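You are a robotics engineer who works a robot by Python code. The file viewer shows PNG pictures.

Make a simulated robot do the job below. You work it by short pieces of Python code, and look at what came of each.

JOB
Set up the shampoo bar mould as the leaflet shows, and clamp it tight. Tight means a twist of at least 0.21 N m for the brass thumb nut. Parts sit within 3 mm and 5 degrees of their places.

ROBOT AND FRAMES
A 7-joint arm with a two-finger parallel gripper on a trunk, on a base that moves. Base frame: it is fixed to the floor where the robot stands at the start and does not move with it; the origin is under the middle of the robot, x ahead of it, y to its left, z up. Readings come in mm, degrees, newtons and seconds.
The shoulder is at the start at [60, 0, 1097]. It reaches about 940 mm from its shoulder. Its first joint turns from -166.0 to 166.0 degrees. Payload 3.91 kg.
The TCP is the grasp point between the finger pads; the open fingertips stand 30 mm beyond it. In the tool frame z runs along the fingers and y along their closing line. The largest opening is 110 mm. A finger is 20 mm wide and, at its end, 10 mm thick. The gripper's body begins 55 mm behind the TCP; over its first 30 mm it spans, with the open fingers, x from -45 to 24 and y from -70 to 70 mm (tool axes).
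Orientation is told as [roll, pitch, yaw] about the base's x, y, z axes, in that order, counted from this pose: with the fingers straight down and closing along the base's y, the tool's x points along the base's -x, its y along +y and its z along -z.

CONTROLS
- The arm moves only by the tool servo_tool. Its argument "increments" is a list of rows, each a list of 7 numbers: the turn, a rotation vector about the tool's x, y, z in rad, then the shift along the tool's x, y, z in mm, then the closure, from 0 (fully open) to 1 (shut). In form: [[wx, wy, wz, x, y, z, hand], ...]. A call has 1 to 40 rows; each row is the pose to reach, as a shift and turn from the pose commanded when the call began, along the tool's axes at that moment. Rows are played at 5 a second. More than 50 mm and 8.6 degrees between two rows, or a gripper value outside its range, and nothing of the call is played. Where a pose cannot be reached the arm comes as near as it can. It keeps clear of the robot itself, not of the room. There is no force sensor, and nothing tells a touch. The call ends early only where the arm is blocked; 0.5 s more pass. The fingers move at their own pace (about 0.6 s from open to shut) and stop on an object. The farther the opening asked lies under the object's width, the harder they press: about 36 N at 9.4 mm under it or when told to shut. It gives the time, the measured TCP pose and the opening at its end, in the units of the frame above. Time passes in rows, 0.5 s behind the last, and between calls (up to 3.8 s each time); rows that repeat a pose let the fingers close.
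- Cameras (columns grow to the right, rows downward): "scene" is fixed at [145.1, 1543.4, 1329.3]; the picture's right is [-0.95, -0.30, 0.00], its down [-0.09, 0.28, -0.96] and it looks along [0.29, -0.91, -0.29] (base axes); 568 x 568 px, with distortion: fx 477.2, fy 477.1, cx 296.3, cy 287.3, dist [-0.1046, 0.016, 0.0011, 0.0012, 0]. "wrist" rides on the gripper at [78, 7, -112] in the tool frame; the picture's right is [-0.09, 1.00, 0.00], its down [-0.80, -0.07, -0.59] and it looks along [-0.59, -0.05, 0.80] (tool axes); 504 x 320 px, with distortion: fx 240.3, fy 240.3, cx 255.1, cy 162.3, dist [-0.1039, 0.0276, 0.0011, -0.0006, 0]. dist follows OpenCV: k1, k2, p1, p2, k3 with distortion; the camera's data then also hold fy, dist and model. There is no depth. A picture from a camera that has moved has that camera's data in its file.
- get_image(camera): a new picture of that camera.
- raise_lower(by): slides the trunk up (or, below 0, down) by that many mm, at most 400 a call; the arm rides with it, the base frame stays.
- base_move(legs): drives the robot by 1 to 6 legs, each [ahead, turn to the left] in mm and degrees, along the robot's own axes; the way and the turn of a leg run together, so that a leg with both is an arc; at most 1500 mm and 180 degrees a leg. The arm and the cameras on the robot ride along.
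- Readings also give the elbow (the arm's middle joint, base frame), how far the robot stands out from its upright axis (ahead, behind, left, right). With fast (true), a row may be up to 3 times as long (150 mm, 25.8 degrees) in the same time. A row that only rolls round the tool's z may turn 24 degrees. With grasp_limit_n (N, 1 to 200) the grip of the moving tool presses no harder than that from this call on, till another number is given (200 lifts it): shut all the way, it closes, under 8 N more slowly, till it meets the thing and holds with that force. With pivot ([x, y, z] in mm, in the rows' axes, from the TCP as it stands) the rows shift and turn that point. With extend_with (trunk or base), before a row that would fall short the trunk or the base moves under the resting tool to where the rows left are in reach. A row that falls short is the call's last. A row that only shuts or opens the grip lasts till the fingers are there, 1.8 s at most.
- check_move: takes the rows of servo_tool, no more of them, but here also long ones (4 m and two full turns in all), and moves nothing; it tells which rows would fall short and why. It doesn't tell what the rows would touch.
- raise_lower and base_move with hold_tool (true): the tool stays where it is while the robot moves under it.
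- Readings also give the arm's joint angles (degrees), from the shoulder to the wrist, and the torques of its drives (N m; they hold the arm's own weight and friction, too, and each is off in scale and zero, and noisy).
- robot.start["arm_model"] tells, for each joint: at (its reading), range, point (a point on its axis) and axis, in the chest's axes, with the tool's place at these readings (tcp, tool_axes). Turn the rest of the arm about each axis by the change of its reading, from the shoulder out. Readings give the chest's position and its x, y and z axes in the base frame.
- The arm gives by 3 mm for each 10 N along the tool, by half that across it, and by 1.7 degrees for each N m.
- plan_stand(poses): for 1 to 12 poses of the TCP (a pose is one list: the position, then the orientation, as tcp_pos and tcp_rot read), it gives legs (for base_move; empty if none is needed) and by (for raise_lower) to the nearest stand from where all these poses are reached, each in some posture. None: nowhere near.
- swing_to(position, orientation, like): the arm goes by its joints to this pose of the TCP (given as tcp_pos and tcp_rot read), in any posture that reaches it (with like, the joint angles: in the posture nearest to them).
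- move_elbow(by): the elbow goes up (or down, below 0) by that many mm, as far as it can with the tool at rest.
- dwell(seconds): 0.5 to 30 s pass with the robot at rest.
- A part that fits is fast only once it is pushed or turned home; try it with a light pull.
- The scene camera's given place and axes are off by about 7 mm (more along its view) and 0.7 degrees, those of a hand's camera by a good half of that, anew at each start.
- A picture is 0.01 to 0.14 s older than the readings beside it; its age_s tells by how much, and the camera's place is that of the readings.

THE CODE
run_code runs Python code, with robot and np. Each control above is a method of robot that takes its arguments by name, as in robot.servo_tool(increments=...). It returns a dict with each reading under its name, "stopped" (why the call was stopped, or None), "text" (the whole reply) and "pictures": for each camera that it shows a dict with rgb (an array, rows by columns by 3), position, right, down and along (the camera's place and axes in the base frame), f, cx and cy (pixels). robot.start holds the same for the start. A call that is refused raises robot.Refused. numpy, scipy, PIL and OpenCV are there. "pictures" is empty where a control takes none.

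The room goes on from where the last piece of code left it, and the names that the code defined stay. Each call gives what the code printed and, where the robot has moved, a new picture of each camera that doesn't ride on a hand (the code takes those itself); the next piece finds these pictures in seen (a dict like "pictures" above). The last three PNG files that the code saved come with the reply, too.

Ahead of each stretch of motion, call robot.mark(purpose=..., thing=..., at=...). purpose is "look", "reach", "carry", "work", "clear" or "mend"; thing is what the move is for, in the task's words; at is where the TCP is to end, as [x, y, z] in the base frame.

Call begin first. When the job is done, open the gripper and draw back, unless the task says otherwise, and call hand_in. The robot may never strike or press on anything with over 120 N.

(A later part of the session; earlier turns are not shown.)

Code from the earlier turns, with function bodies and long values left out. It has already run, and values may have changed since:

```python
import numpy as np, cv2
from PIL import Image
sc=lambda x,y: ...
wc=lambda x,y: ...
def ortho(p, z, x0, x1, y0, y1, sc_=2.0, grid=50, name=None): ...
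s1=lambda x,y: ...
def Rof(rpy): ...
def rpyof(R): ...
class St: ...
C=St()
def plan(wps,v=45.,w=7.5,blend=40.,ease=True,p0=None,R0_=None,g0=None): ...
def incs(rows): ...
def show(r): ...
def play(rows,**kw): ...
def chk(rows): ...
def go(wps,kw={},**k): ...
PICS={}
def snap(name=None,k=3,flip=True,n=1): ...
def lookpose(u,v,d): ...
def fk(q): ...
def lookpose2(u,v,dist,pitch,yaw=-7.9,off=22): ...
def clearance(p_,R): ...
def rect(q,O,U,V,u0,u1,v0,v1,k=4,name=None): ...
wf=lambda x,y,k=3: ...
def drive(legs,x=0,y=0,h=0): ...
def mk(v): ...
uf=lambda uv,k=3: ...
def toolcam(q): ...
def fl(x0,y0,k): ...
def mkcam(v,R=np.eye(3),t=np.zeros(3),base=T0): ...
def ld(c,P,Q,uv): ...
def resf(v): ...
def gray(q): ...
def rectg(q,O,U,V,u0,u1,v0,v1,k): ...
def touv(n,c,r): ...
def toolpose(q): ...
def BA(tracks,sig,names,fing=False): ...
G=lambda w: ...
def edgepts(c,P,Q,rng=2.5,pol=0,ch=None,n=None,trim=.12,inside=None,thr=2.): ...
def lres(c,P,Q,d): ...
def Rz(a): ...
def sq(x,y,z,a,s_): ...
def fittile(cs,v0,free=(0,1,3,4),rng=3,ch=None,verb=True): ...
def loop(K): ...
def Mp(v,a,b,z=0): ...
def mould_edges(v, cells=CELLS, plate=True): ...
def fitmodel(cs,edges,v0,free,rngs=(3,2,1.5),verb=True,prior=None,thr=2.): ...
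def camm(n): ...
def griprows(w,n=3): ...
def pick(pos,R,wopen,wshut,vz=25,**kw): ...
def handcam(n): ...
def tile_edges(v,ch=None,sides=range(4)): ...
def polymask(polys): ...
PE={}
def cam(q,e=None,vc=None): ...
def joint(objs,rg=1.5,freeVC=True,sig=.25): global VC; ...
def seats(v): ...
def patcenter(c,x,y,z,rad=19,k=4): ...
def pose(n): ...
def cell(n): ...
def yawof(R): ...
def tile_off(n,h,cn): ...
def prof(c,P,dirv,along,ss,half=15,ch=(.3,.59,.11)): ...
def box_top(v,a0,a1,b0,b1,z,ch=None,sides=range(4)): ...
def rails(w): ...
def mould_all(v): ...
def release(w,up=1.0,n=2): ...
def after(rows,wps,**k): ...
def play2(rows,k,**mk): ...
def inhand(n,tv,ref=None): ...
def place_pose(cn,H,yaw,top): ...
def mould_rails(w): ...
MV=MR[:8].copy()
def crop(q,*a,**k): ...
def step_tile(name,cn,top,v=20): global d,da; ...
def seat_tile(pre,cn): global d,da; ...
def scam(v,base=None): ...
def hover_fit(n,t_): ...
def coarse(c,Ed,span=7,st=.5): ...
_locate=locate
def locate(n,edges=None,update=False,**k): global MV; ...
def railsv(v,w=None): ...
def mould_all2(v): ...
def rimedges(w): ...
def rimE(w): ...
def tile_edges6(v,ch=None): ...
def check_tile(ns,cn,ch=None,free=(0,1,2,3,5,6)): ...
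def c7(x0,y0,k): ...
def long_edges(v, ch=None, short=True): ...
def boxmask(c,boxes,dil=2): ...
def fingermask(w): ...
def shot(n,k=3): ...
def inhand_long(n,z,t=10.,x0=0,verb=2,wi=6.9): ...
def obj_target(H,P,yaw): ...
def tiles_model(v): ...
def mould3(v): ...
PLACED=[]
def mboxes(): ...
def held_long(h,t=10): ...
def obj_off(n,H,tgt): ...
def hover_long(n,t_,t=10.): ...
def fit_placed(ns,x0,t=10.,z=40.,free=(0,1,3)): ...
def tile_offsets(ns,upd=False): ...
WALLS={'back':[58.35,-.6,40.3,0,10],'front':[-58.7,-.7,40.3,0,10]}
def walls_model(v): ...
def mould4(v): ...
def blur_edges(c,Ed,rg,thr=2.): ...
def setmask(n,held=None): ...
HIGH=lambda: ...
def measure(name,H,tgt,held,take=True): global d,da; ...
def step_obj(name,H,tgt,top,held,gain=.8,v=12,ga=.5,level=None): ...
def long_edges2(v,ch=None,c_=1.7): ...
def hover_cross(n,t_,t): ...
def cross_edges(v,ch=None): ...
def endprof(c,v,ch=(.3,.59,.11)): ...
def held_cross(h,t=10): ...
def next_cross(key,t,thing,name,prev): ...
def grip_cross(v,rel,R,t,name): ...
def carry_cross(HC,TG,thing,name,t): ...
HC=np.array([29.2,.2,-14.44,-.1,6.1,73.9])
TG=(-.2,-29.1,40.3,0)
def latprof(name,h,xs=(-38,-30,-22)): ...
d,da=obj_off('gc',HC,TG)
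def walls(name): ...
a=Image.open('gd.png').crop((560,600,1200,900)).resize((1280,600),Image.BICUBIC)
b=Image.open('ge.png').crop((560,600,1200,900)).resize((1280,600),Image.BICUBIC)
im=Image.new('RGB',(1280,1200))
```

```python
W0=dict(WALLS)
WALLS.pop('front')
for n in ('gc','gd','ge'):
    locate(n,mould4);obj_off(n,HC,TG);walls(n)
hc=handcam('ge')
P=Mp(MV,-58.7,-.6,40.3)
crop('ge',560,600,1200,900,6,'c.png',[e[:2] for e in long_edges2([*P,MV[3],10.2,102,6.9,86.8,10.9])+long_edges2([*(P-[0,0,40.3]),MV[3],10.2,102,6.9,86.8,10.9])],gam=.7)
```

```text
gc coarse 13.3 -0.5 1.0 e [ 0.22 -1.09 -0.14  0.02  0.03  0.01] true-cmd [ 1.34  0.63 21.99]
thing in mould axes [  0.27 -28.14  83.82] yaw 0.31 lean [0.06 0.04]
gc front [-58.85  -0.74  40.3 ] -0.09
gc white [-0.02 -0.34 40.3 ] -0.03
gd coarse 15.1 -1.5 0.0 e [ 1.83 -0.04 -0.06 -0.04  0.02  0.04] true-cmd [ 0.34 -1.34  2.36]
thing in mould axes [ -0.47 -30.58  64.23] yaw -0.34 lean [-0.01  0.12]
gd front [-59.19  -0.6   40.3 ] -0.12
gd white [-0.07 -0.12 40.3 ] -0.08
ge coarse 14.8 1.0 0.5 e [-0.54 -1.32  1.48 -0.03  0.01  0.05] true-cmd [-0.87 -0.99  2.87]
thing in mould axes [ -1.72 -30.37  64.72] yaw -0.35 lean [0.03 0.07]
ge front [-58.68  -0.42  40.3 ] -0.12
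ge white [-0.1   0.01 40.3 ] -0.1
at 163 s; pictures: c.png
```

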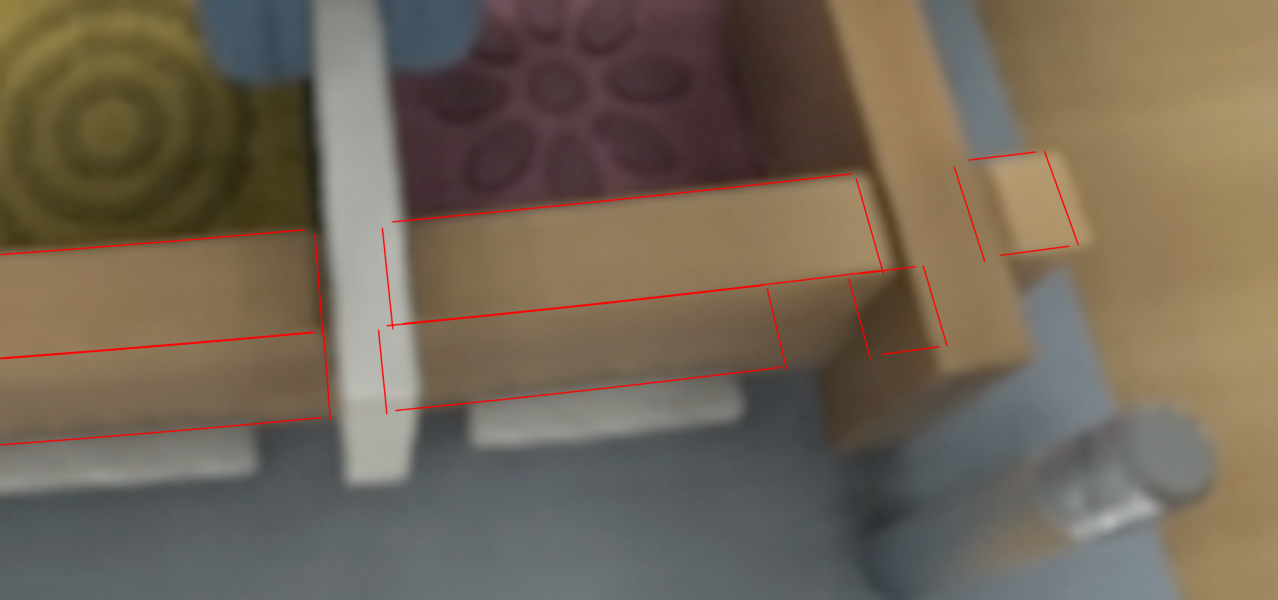

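```python
WALLS.update(W0);WALLS['front']=[-58.8,-0.6,40.3,0,10]
d=np.array([-.3,-.8,22.3]);da=-.3
step_obj('gf',HC,TG,54,held_cross(HC,6),gain=.7,v=4);print(d,da);walls('gf')
```

```text
t 163.8 tcp [670.2, -25.6, 849.3] [-0.1, 0.0, -6.6] w 4.7 | err [-0.49  0.71  0.65] [-0.1   0.01  0.06] stopped None
  q [36.5, 46.8, -12.1, 102.6, 16.5, 32.4, -59.4] tq [0.77, -20.08, -1.41, -5.81, -0.15, -0.07, -0.11] chest [299.5, 390.3, 1097.1]
gf coarse 15.5 -0.5 0.5 e [ 1.65 -0.72 -0.73 -0.01  0.1   0.04] true-cmd [ 0.86 -0.98  0.22]
thing in mould axes [  0.19 -29.4   53.43] yaw 0.16 lean [0.1  0.07]
[ 0.39 -0.3  13.13] 0.1572697674860848
gf front [-58.89  -0.56  40.3 ] 0.03
gf white [ 0.27 -0.42 40.3 ] -0.1
at 164 s; pictures: scene, gf.png
```

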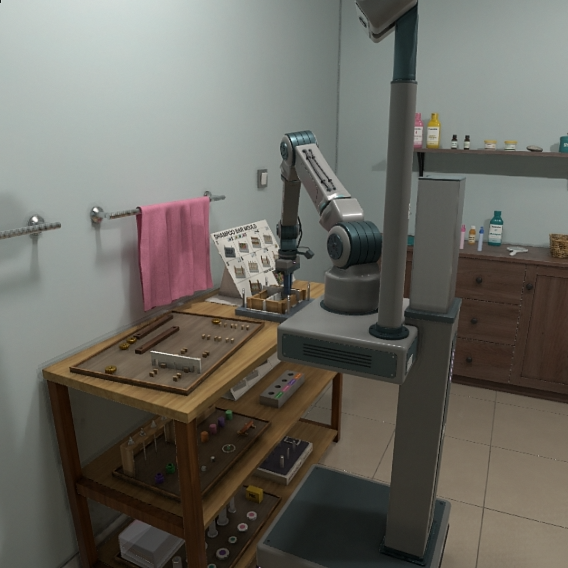

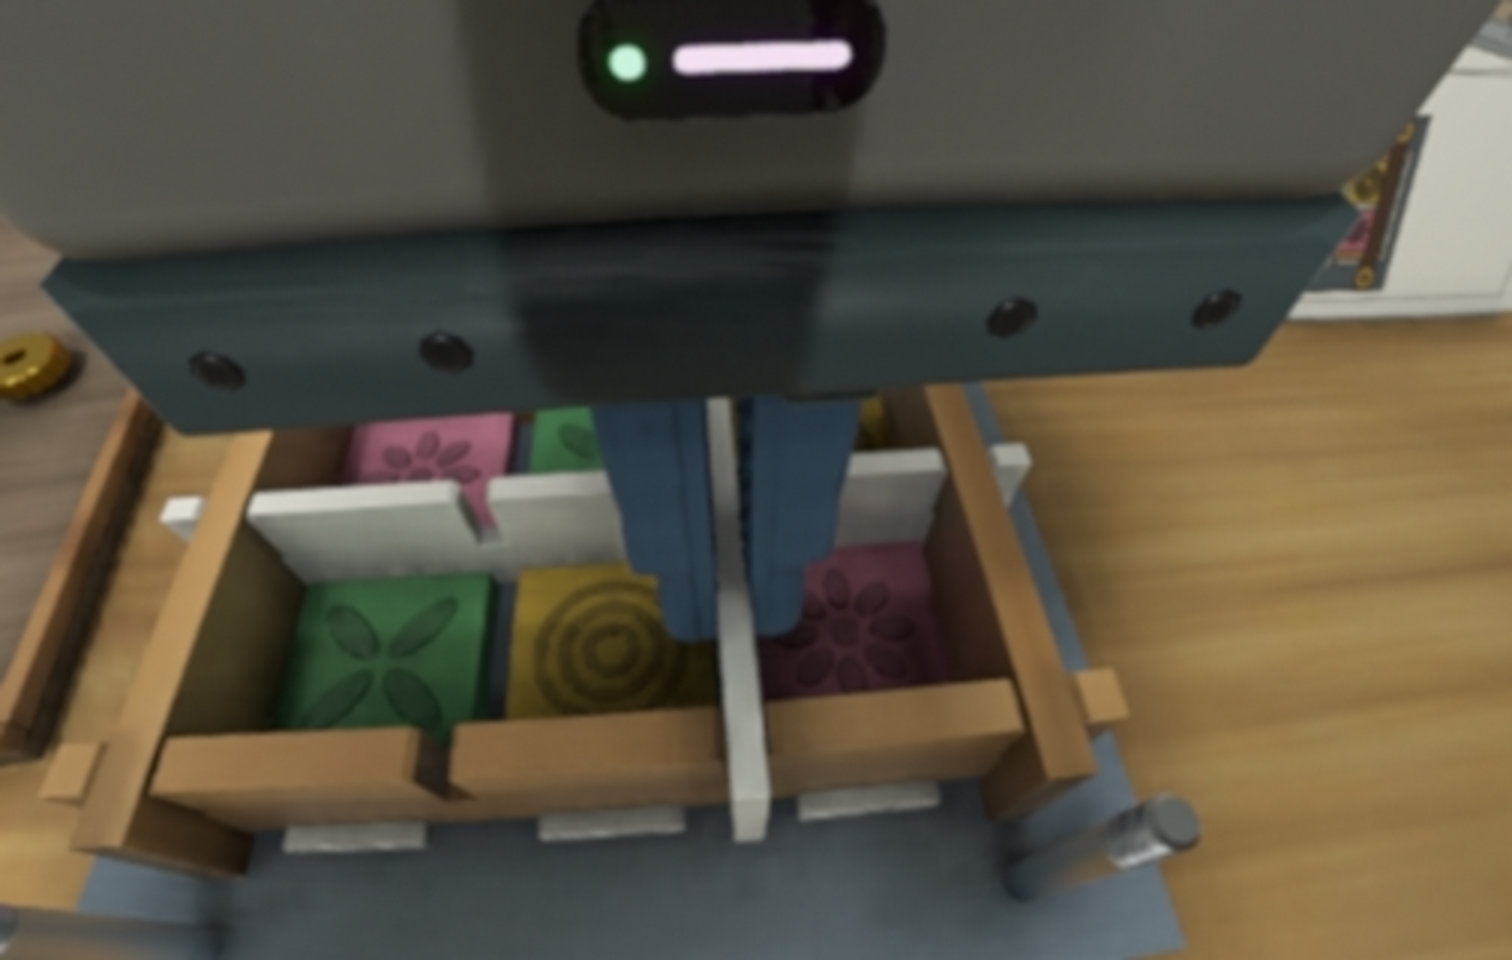

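```python
robot.mark(purpose='work',thing='cross divider',at=(C.p-[0,0,14]).tolist())
step_obj('gg',HC,TG,39.2,held_cross(HC,6),gain=.3,v=5);print(d,da);walls('gg')
```

```text
t 164.9 tcp [670.5, -24.8, 836.7] [-0.1, 0.0, -6.6] w 4.7 | err [-0.09  1.37  2.28] [-0.1   0.01  0.14] stopped None
  q [36.9, 48.3, -11.5, 102.3, 16.7, 31.1, -59.5] tq [0.94, -16.56, -1.99, -3.98, -0.37, 0.19, -0.02] chest [299.5, 390.4, 1097.2]
gg coarse 15.5 0.5 0.0 e [ 0.74 -0.57 -1.1  -0.08  0.05  0.  ] true-cmd [ 0.46 -0.68  1.4 ]
thing in mould axes [ -0.36 -29.04  40.39] yaw 0.15 lean [0.08 0.12]
[-0.16  0.06  0.09] 0.15036231923869536
gg front [-58.84  -0.6   40.3 ] 0.03
gg white [ 0.02 -0.38 40.3 ] -0.07
at 165 s; pictures: scene, gg.png
```

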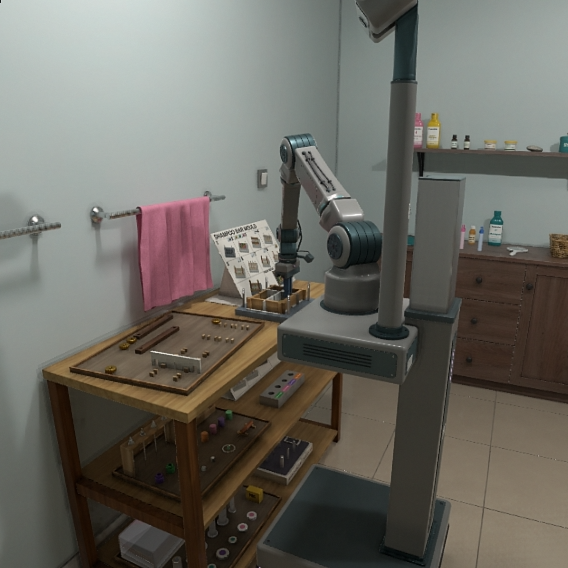

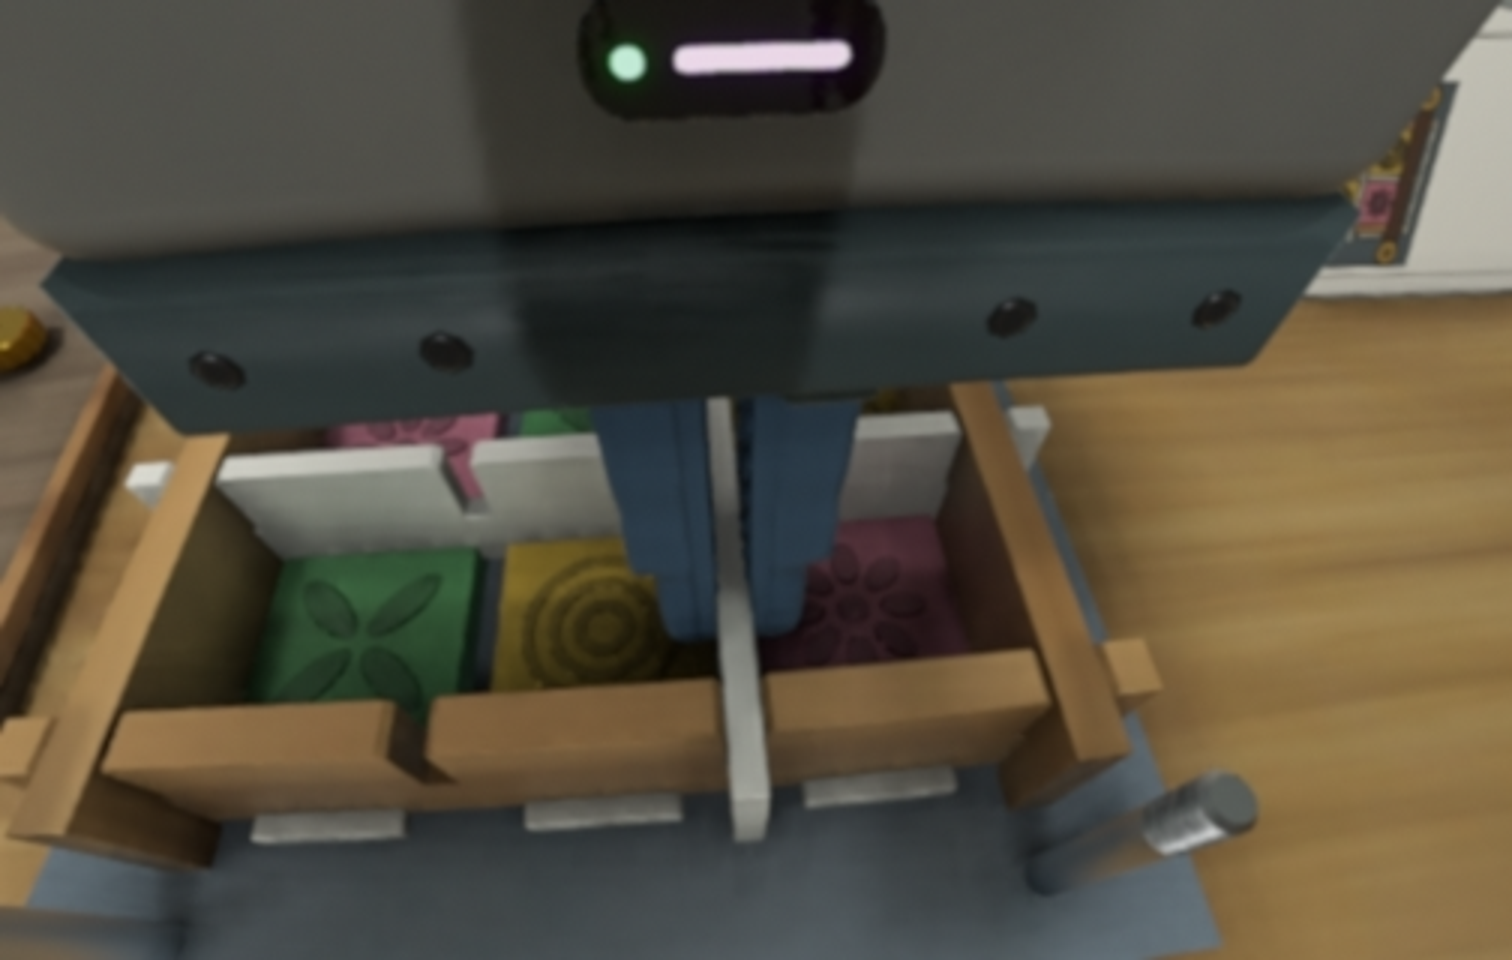

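```python
PLACED.append(((0,-29.1,20),(74,3,20)))
v,rel,R=next_cross('d2',6,'cross divider','ha','cross divider',lift=1.2)
```

```text
t 169.8 tcp [755.8, 561.9, 852.6] [0.1, 0.3, -0.8] w 21.1 | err [-0.81  0.5   2.6 ] [ 0.1   0.3  -0.26] stopped None
  q [-41.8, 39.9, -12.6, 118.5, 20.6, 23.8, 6.8] tq [0.69, -17.25, -1.53, -4.69, -0.05, -0.04, -0.14] chest [299.4, 390.5, 1096.7]
fit [784.31 561.9  806.3   -0.5    6.44  73.9 ] mad 0.1 104
[(0, 0, 52, -0.02), (0, 1, 52, 0.01)]
[ 28.49   0.49 -45.98] 0.3723411230233305
at 170 s; pictures: scene, ha.png
```

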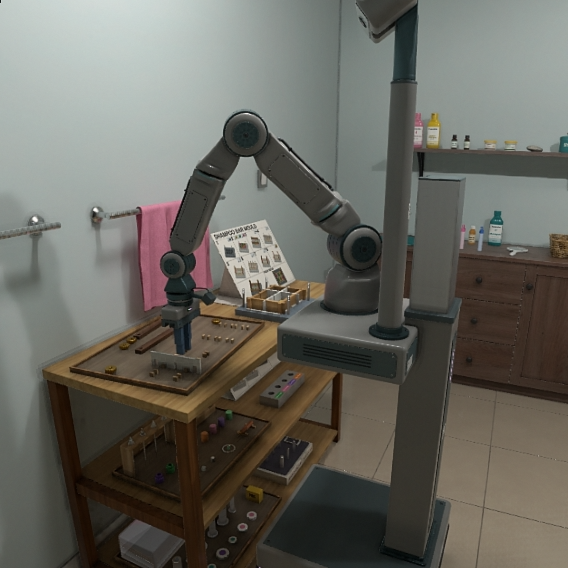

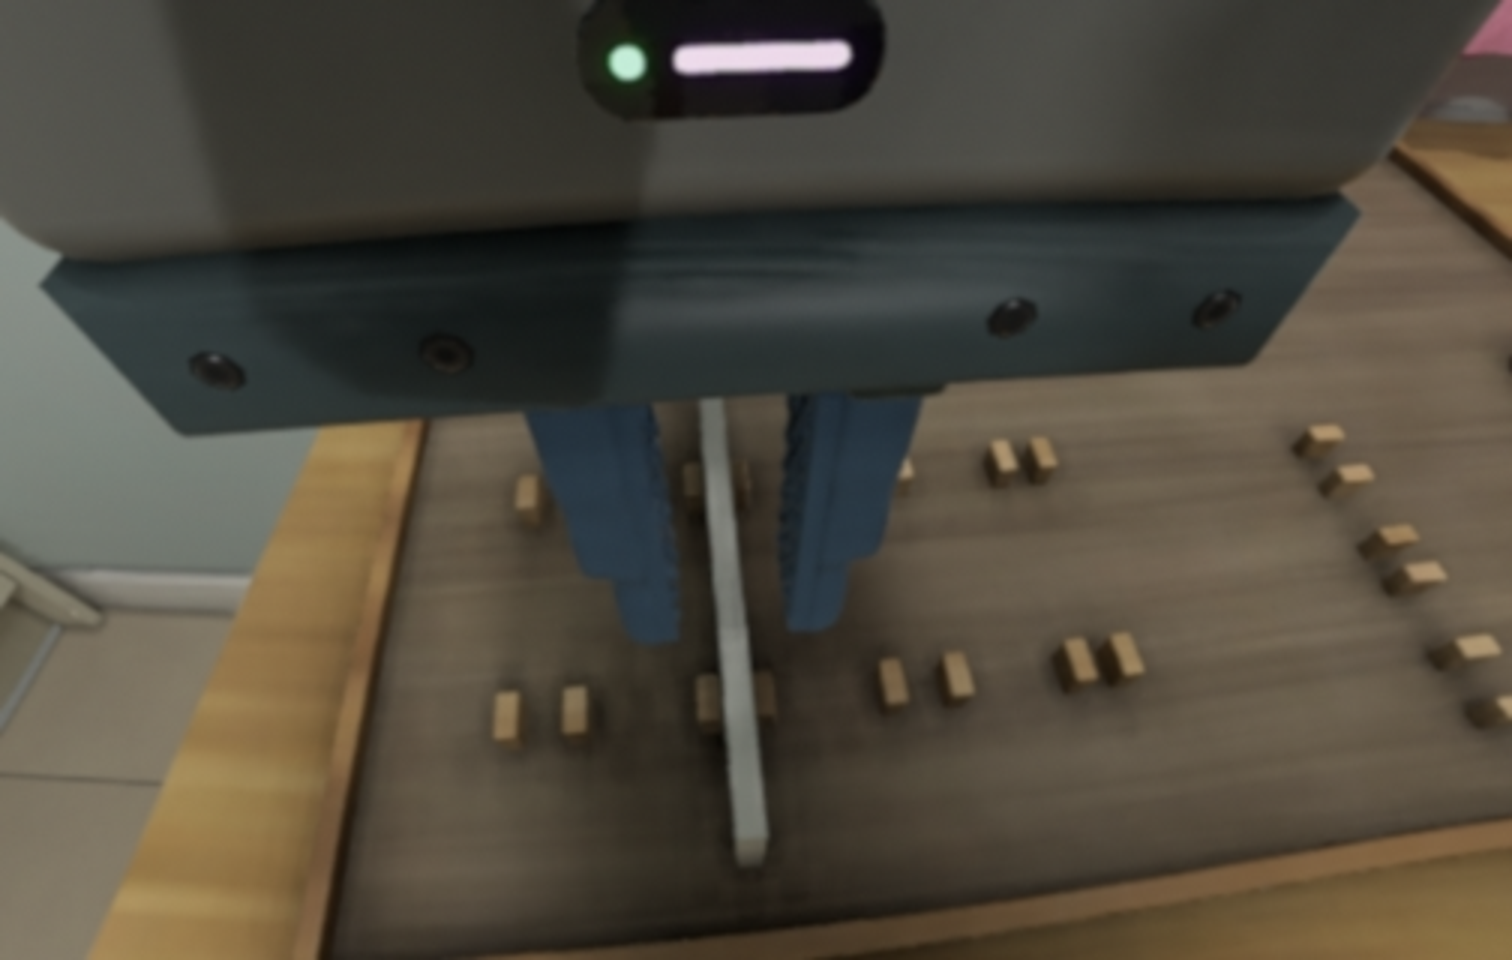

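```python
rel[2]+=1.0
HC=grip_cross(v,rel,R,6,'hb');print(HC);latprof('hb',HC,(-40,-34,-28,-22))
```

```text
t 171.6 tcp [756.1, 561.8, 821.4] [0.0, 0.0, -0.3] w 4.8 | err [-1.07  0.17  1.38] [0.   0.   0.24] stopped None
  q [-39.9, 44.0, -10.2, 117.9, 21.5, 19.9, 5.4] tq [1.03, -17.49, -0.89, -4.34, -0.02, 0.05, -0.06] chest [299.5, 390.5, 1096.7]
kin [ 28.34   0.38 -15.28]
fit [ 28.34  -0.36 -15.28  -0.69   5.33  73.9 ] mad 0.36 82
[(0, 0, 41, 0.03), (0, 1, 41, -0.07)]
[-9.  -8.5 -8.  -7.5 -7.  -6.5 -6.  -5.5 -5.  -4.5 -4.  -3.5 -3.  -2.5 -2.  -1.5 -1.  -0.5  0.   0.5  1.   1.5  2.   2.5  3.   3.5  4.   4.5  5. ]
[ 30.  29.  28.  28.  27.  28.  33.  44.  54.  62.  69.  74.  78.  83.  87.  90.  92.  94.  96. 100. 104. 104. 104. 104. 104. 104. 103. 103. 103.]
[-1.3 -1.  -0.7 -0.5 -0.   3.   8.4 10.5  8.8  7.3  6.   4.6  4.3  4.3  3.5  2.9  2.1  1.6  3.2  4.1  1.9  0.   0.   0.1 -0.1 -0.4 -0.6 -0.3 -0.1]
[ 28.34  -0.36 -15.28  -0.69   5.33  73.9 ]
-40 -2.77 3.58 centre 0.41
-34 -2.78 3.68 centre 0.45
-28 -2.79 3.66 centre 0.44
-22 -2.74 3.47 centre 0.36
at 172 s; pictures: scene, hb.png, c.png
```

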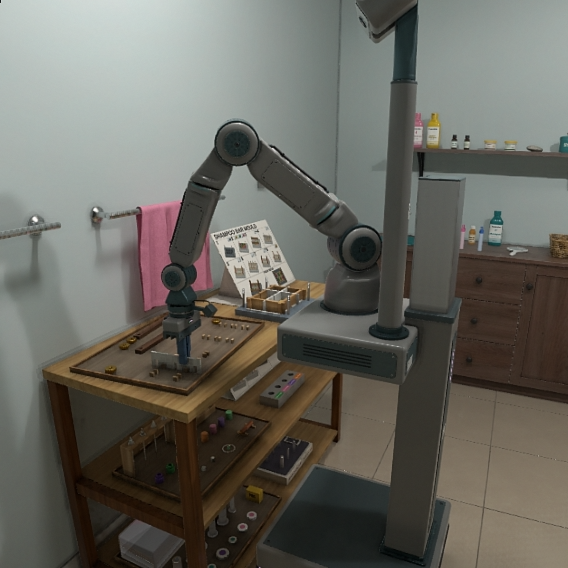

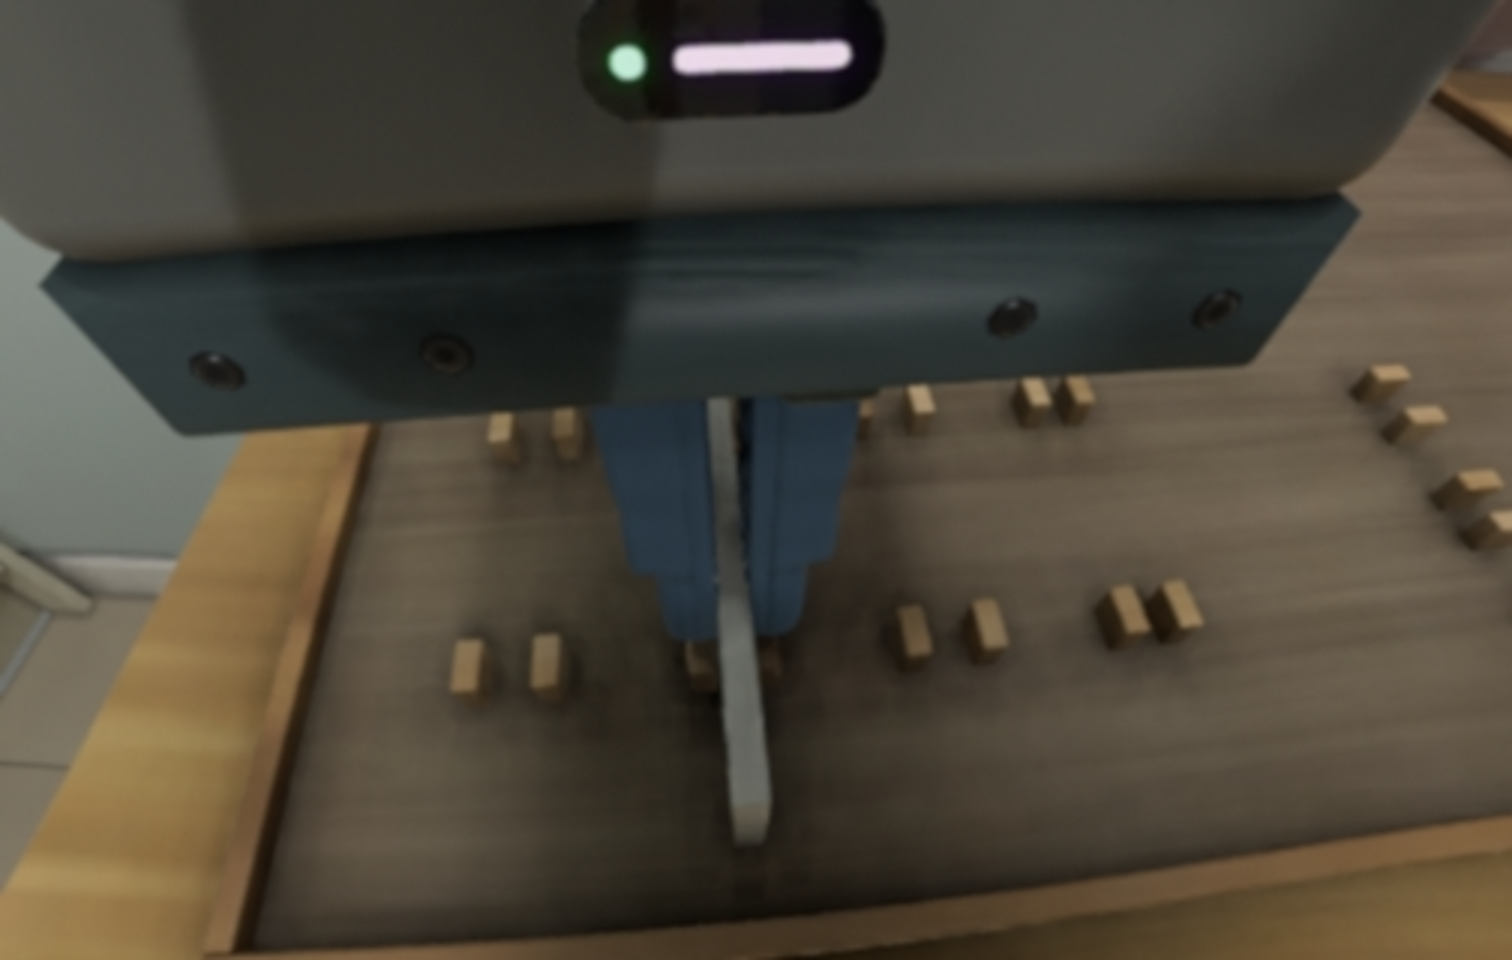

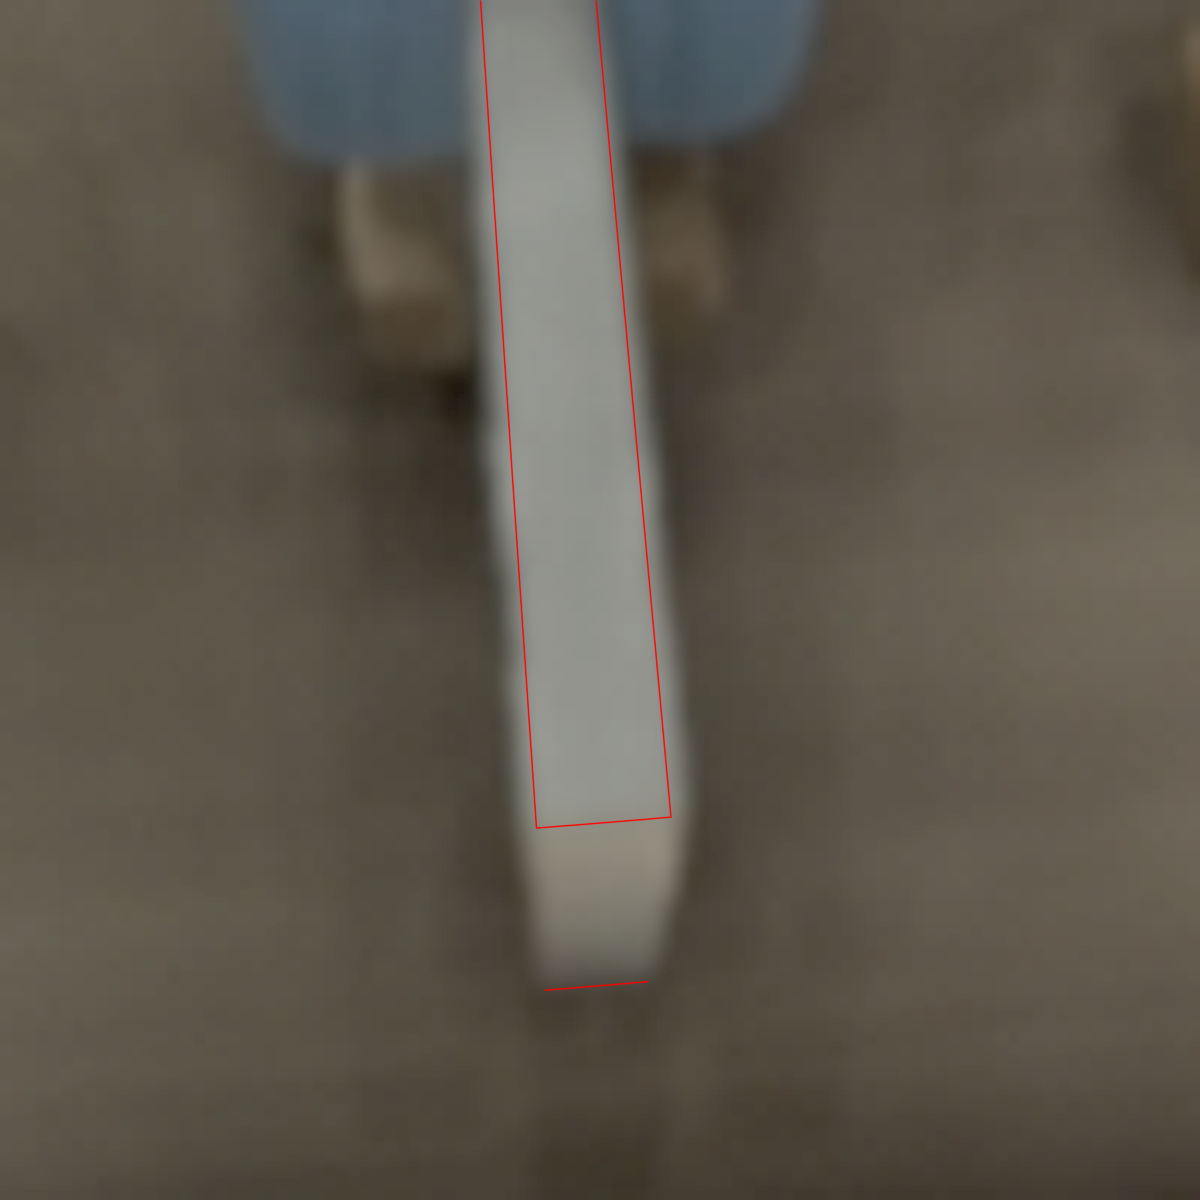

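```python
HC=np.array([28.75,.27,-15.0,-.1,6.1,73.9]);TG=(-.2,28.0,40.3,0)
h=carry_cross(HC,TG,'cross divider','hc',6);print(d,da);latprof('hc',HC,(-40,-34,-28,-22))
```

```text
[678.47  29.46 879.95] [ 0.    0.   -6.77]
t 175.9 tcp [677.4, 28.6, 878.9] [0.1, -0.1, -6.7] w 4.8 | err [-1.07 -0.86 -1.05] [ 0.09 -0.11  0.07] stopped None
  q [28.6, 39.9, -15.4, 111.1, 19.4, 31.5, -57.7] tq [0.75, -17.93, -1.32, -5.97, -0.01, -0.01, -0.14] chest [299.4, 390.3, 1096.9]
hc coarse 10.1 0.5 0.0 e [ 0.71 -0.09  0.25 -0.06  0.06  0.04] true-cmd [-0.52 -0.28  0.26]
thing in mould axes [-0.63 27.4  84.28] yaw 0.06 lean [-0.04 -0.05]
fit [ 28.75  -0.28 -15.    -1.22   5.14  73.9 ] mad 0.26 73
[(0, 0, 40, -0.02), (0, 1, 33, 0.03)]
[-9.  -8.5 -8.  -7.5 -7.  -6.5 -6.  -5.5 -5.  -4.5 -4.  -3.5 -3.  -2.5 -2.  -1.5 -1.  -0.5  0.   0.5  1.   1.5  2.   2.5  3.   3.5  4.   4.5  5. ]
[ 66.  65.  64.  63.  65.  92. 132. 151. 154. 155. 155. 155. 155. 155. 156. 156. 159. 166. 172. 172. 170. 170. 169. 168. 168. 167. 167. 166. 165.]
[-1.2 -1.  -1.   0.4 14.6 33.6 29.5 11.2  2.   0.3 -0.  -0.   0.2  0.5  0.3  1.4  5.2  6.6  2.8 -0.9 -1.1 -0.6 -0.5 -0.5 -0.6 -0.5 -0.6 -0.7 -0.7]
front [-58.88  -0.76  40.3 ] 0.03
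white [ 0.07 -0.36 40.3 ] -0.07
back need at least one array to concatenate
[-0.43 -0.6  43.98] 0.05648311068569001
-40 -2.59 3.47 centre 0.44
-34 -2.73 3.52 centre 0.39
-28 -2.74 3.52 centre 0.39
-22 -2.7 3.44 centre 0.37
at 176 s; pictures: scene, hc.png
```

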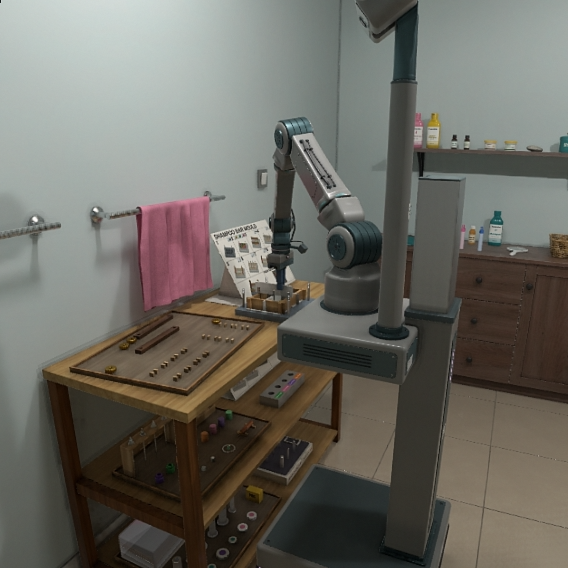

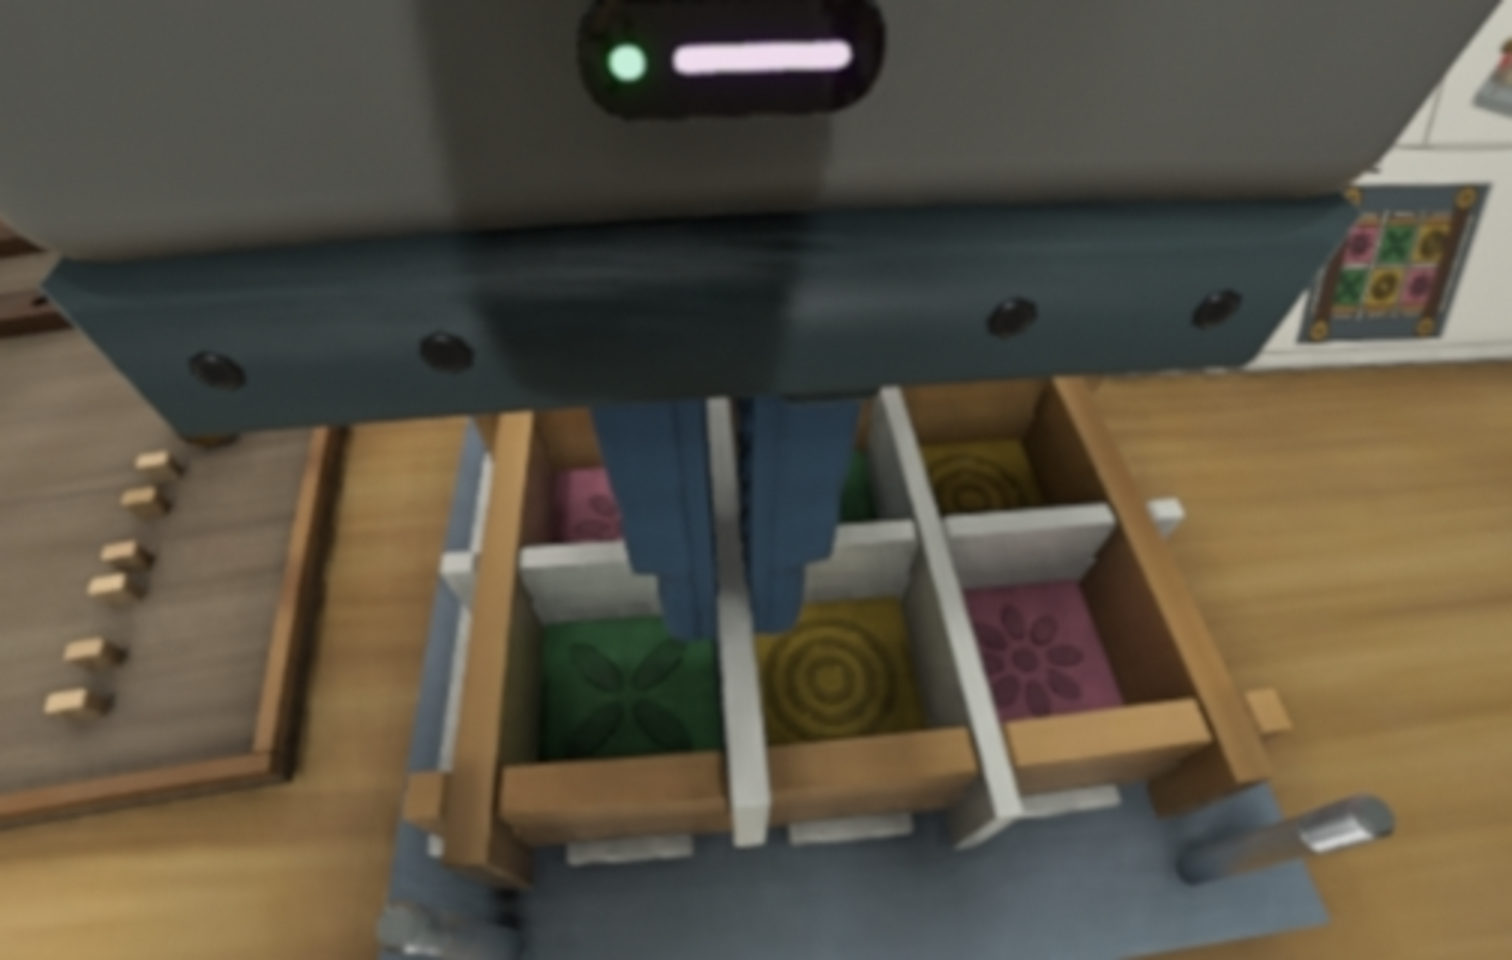

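```python
HC[0]=28.5;d,da=obj_off('hc',HC,TG)
step_obj('hd',HC,TG,63,held_cross(HC,6),gain=.8);print(d,da);walls('hd')
```

```text
thing in mould axes [-0.88 27.4  84.28] yaw 0.06 lean [-0.04 -0.05]
t 176.9 tcp [677.8, 30.1, 859.9] [0.1, -0.1, -6.7] w 4.8 | err [-1.27  0.21  1.23] [ 0.09 -0.11  0.1 ] stopped None
  q [29.5, 42.3, -14.2, 110.9, 20.1, 29.2, -58.2] tq [0.38, -18.3, -1.38, -5.4, 0.08, -0.04, -0.12] chest [299.5, 390.2, 1096.9]
hd coarse 9.6 -3.0 -7.0 e [ 2.17  6.99 -0.14 -0.04  0.08  0.  ] true-cmd [0.49 6.59 1.23]
thing in mould axes [-0.15 34.82 63.99] yaw 0.05 lean [-0.07 -0.02]
[ 0.05  6.82 23.69] 0.048125719308188764
hd front [-58.88  -0.83  40.3 ] 0.03
hd white [ 0.03 -0.4  40.3 ] -0.08
at 177 s; pictures: scene, hd.png
```

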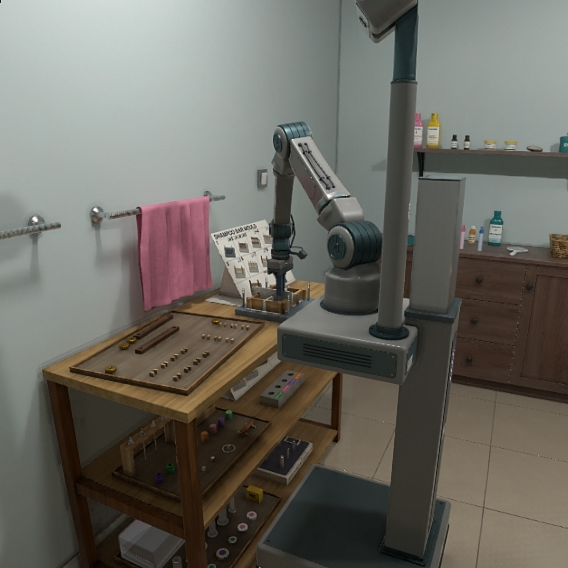

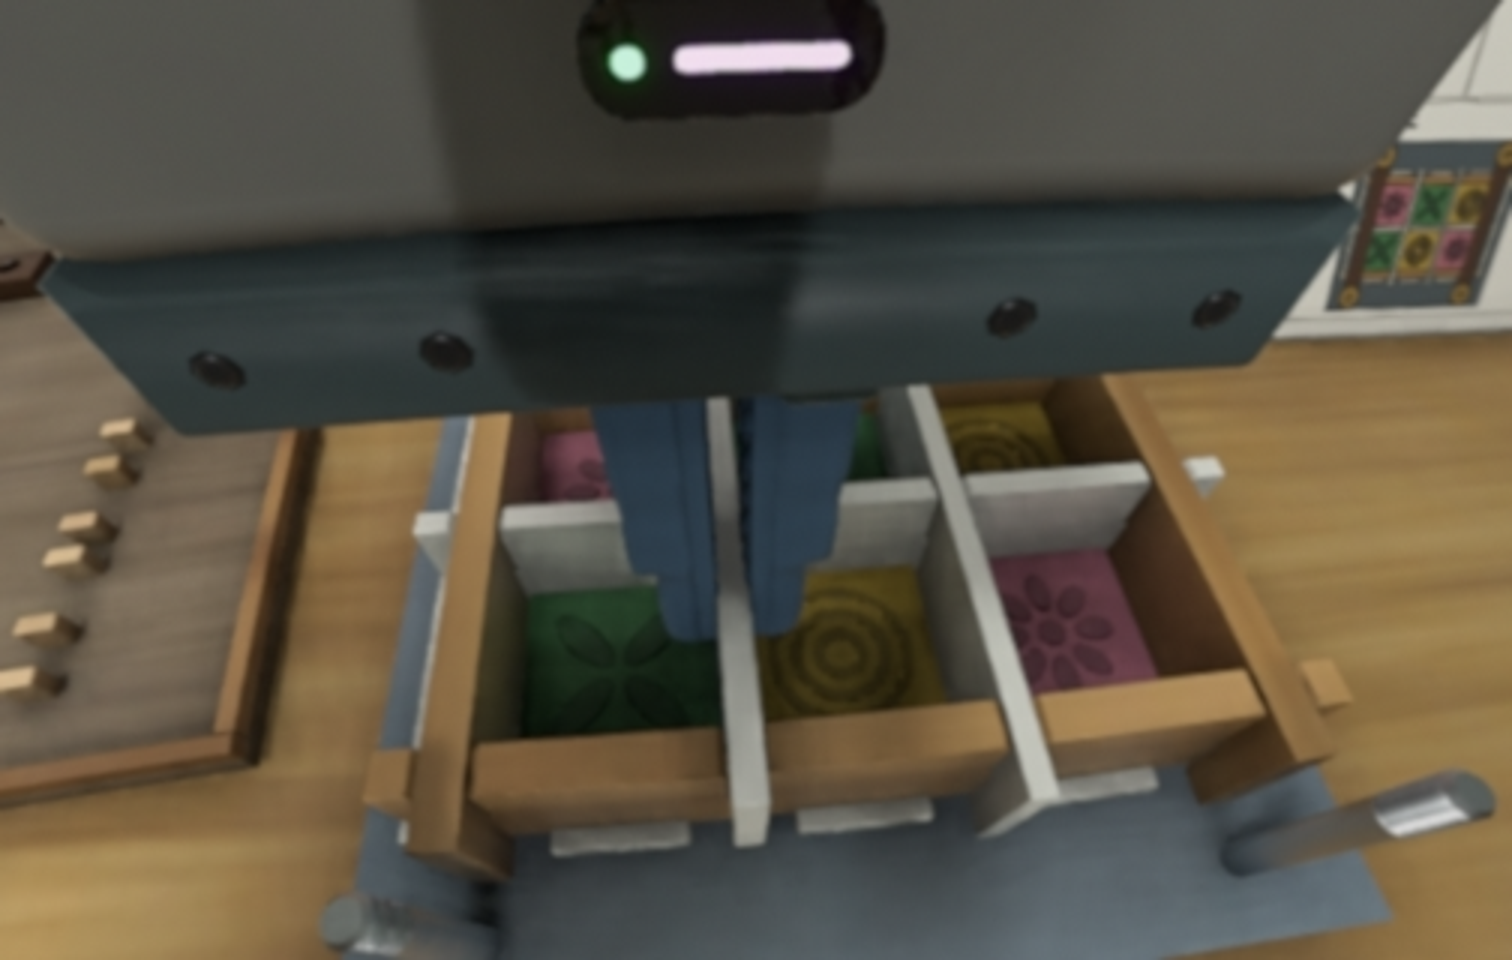

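```python
PE['hd']=np.zeros(6);setmask('hd',held_cross(HC,6))
_locate('hd',mould4);d,da=obj_off('hd',HC,TG);walls('hd')
def crosses(name,L=(('L',87,10),('R',-88,10),('cR',-29.1,6),('cL',28,6))):
    for k,y0,t_ in L:
        try:
            c=cam(name);c['mask']=PICS[name]['mask_hi'];P=Mp(MV,-.2,y0,40.3)
            v=fitmodel([c],cross_edges,[*P,MV[3],t_+.2,73.9],(0,1,3),verb=0,thr=3,rngs=(2,1.5));print(name,k,Rz(-MV[3])@(v[:3]-MV[:3]),round(v[3]-MV[3],2))
        except Exception as e_: print(k,e_)
for n in ('gc','gg'): crosses(n,(('L',87,10),('R',-88,10)))
for n in ('hc','hd'): crosses(n,(('L',87,10),('R',-88,10),('cR',-29.1,6)))
```

```text
hd e [ 1.4   0.2  -0.23 -0.05  0.08  0.  ] sd [0.06 0.08 0.08] edges 36 cost 58.0 | true-cmd [-0.28 -0.21  1.15] [-0.   -0.08  0.07]
thing in mould axes [-0.1  27.98 63.91] yaw 0.05 lean [-0.08 -0.01]
hd front [-58.86  -0.63  40.3 ] 0.05
hd white [ 0.05 -0.39 40.3 ] -0.07
gc L [ 0.01 87.08 40.3 ] 0.01
gc R [ -0.16 -88.39  40.3 ] 0.65
gg L [ 0.38 86.88 40.3 ] -0.04
gg R [  0.1  -88.24  40.3 ] 0.13
hc L [ 0.19 87.46 40.3 ] -0.05
hc R [  0.11 -87.92  40.3 ] 0.38
hc cR [ -0.86 -28.83  40.3 ] 0.31
hd L [ 0.21 87.54 40.3 ] 0.0
hd R [  0.04 -87.86  40.3 ] 0.37
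hd cR [ -0.34 -28.74  40.3 ] 0.27
at 177 s; pictures: none, as the robot has not moved
```

```python
WALLS['L']=[.2,87.2,40.3,0,10];WALLS['R']=[.05,-88.1,40.3,.25,10];WALLS['cR']=[-.3,-28.9,40.3,.2,6]
coarse.__defaults__=(3,.5)
step_obj('he',HC,TG,54,held_cross(HC,6),gain=.5,v=4);print(d,da);walls('he')
```

```text
t 178.1 tcp [678.8, 30.9, 849.4] [0.1, -0.1, -6.7] w 4.8 | err [-0.22  0.99  0.64] [ 0.09 -0.11  0.12] stopped None
  q [29.8, 43.5, -13.6, 110.8, 20.5, 28.0, -58.4] tq [0.64, -17.8, -0.78, -5.66, -0.07, 0.05, -0.17] chest [299.5, 390.2, 1096.9]
he coarse 8.8 0.5 1.0 e [ 0.02 -0.07  0.07 -0.06  0.05  0.06] true-cmd [-0.18  0.42  0.85]
thing in mould axes [-0.14 28.66 53.68] yaw 0.08 lean [-0.03 -0.03]
[ 0.06  0.66 13.38] 0.08092118165711781
he front [-58.82  -0.72  40.3 ] -0.04
he white [ 0.02 -0.41 40.3 ] -0.07
at 178 s; pictures: scene, he.png
```

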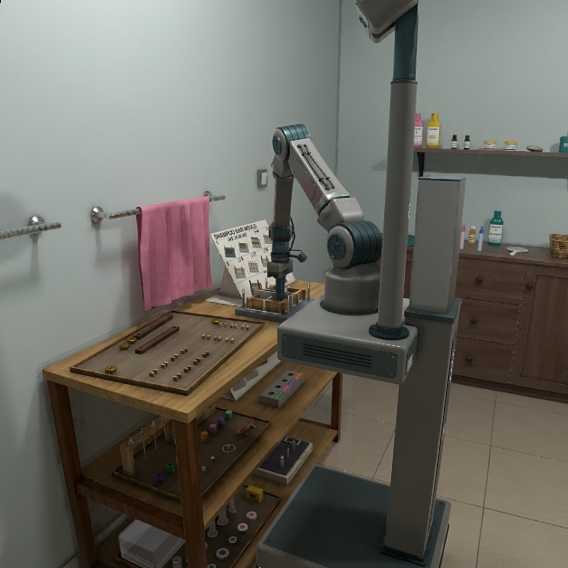

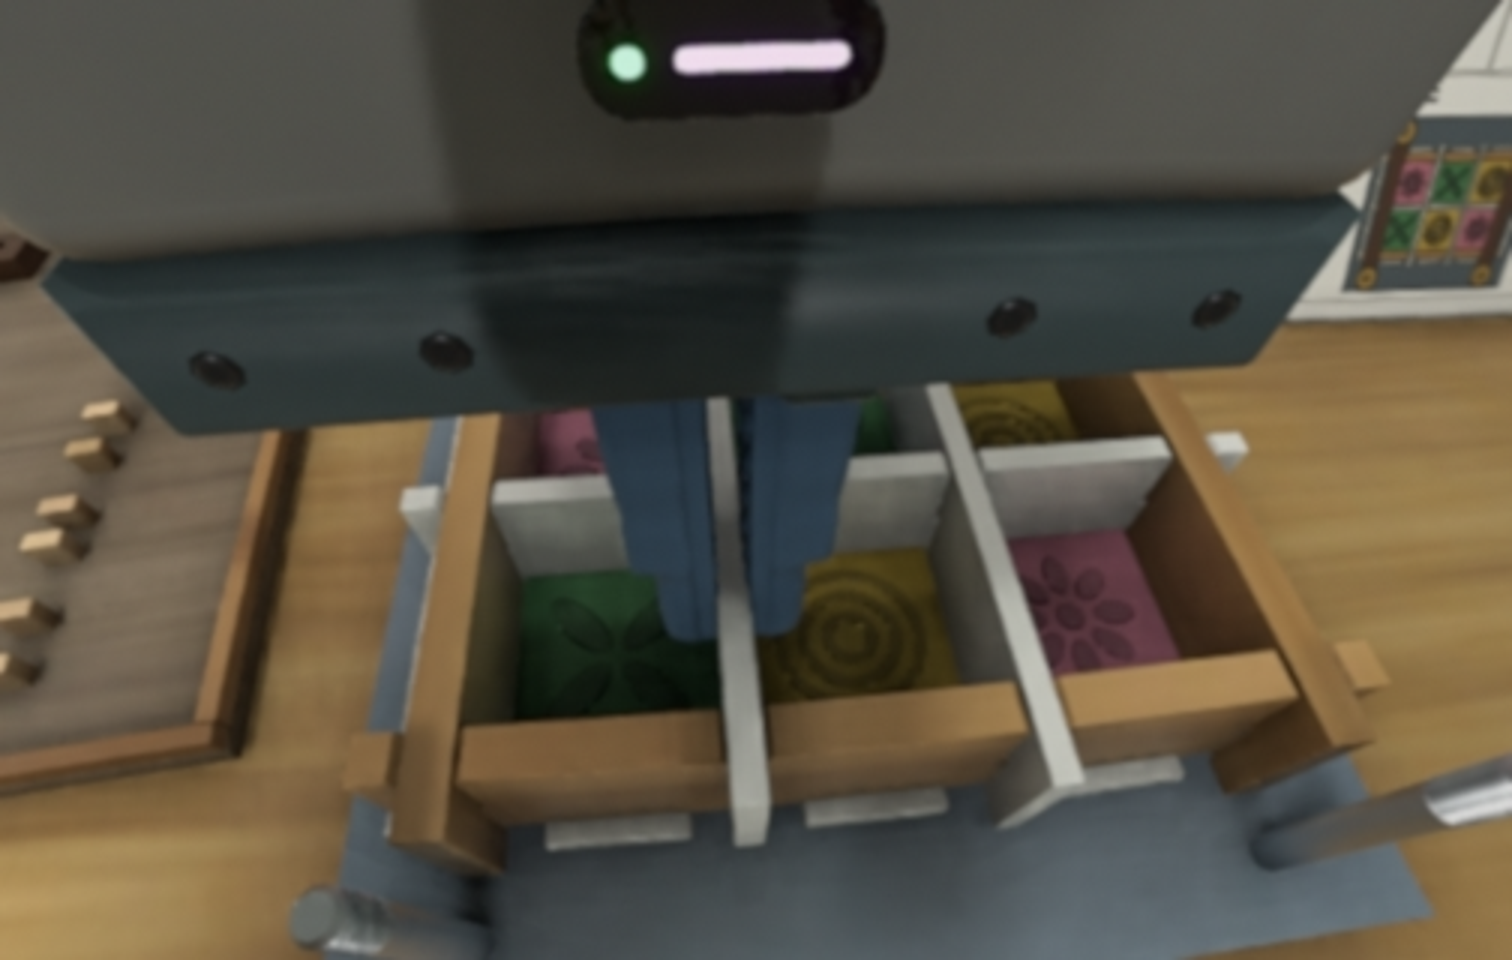

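```python
robot.mark(purpose='work',thing='cross divider',at=(C.p-[0,0,14]).tolist())
step_obj('hf',HC,TG,39.2,held_cross(HC,6),gain=.4,v=5);print(d,da);walls('hf')
```

```text
t 179.3 tcp [677.4, 30.6, 838.0] [0.0, 0.2, -6.7] w 4.8 | err [-1.57  0.93  3.72] [0.02 0.2  0.16] stopped None
  q [30.3, 45.2, -13.0, 110.3, 20.7, 26.9, -58.6] tq [1.02, -14.0, -1.15, -3.55, -0.03, -0.28, -0.21] chest [299.1, 390.7, 1097.1]
hf coarse 11.0 0.0 0.5 e [ 0.82 -0.36 -0.27 -0.03  0.11 -0.02] true-cmd [-0.52  0.17  3.21]
thing in mould axes [-0.54 28.07 41.43] yaw 0.0 lean [0.23 0.02]
[-0.34  0.07  1.13] 0.0002836186981625133
hf front [-58.92  -0.5   40.3 ] 0.07
hf white [ 0.   -0.24 40.3 ] -0.03
at 179 s; pictures: scene, hf.png
```

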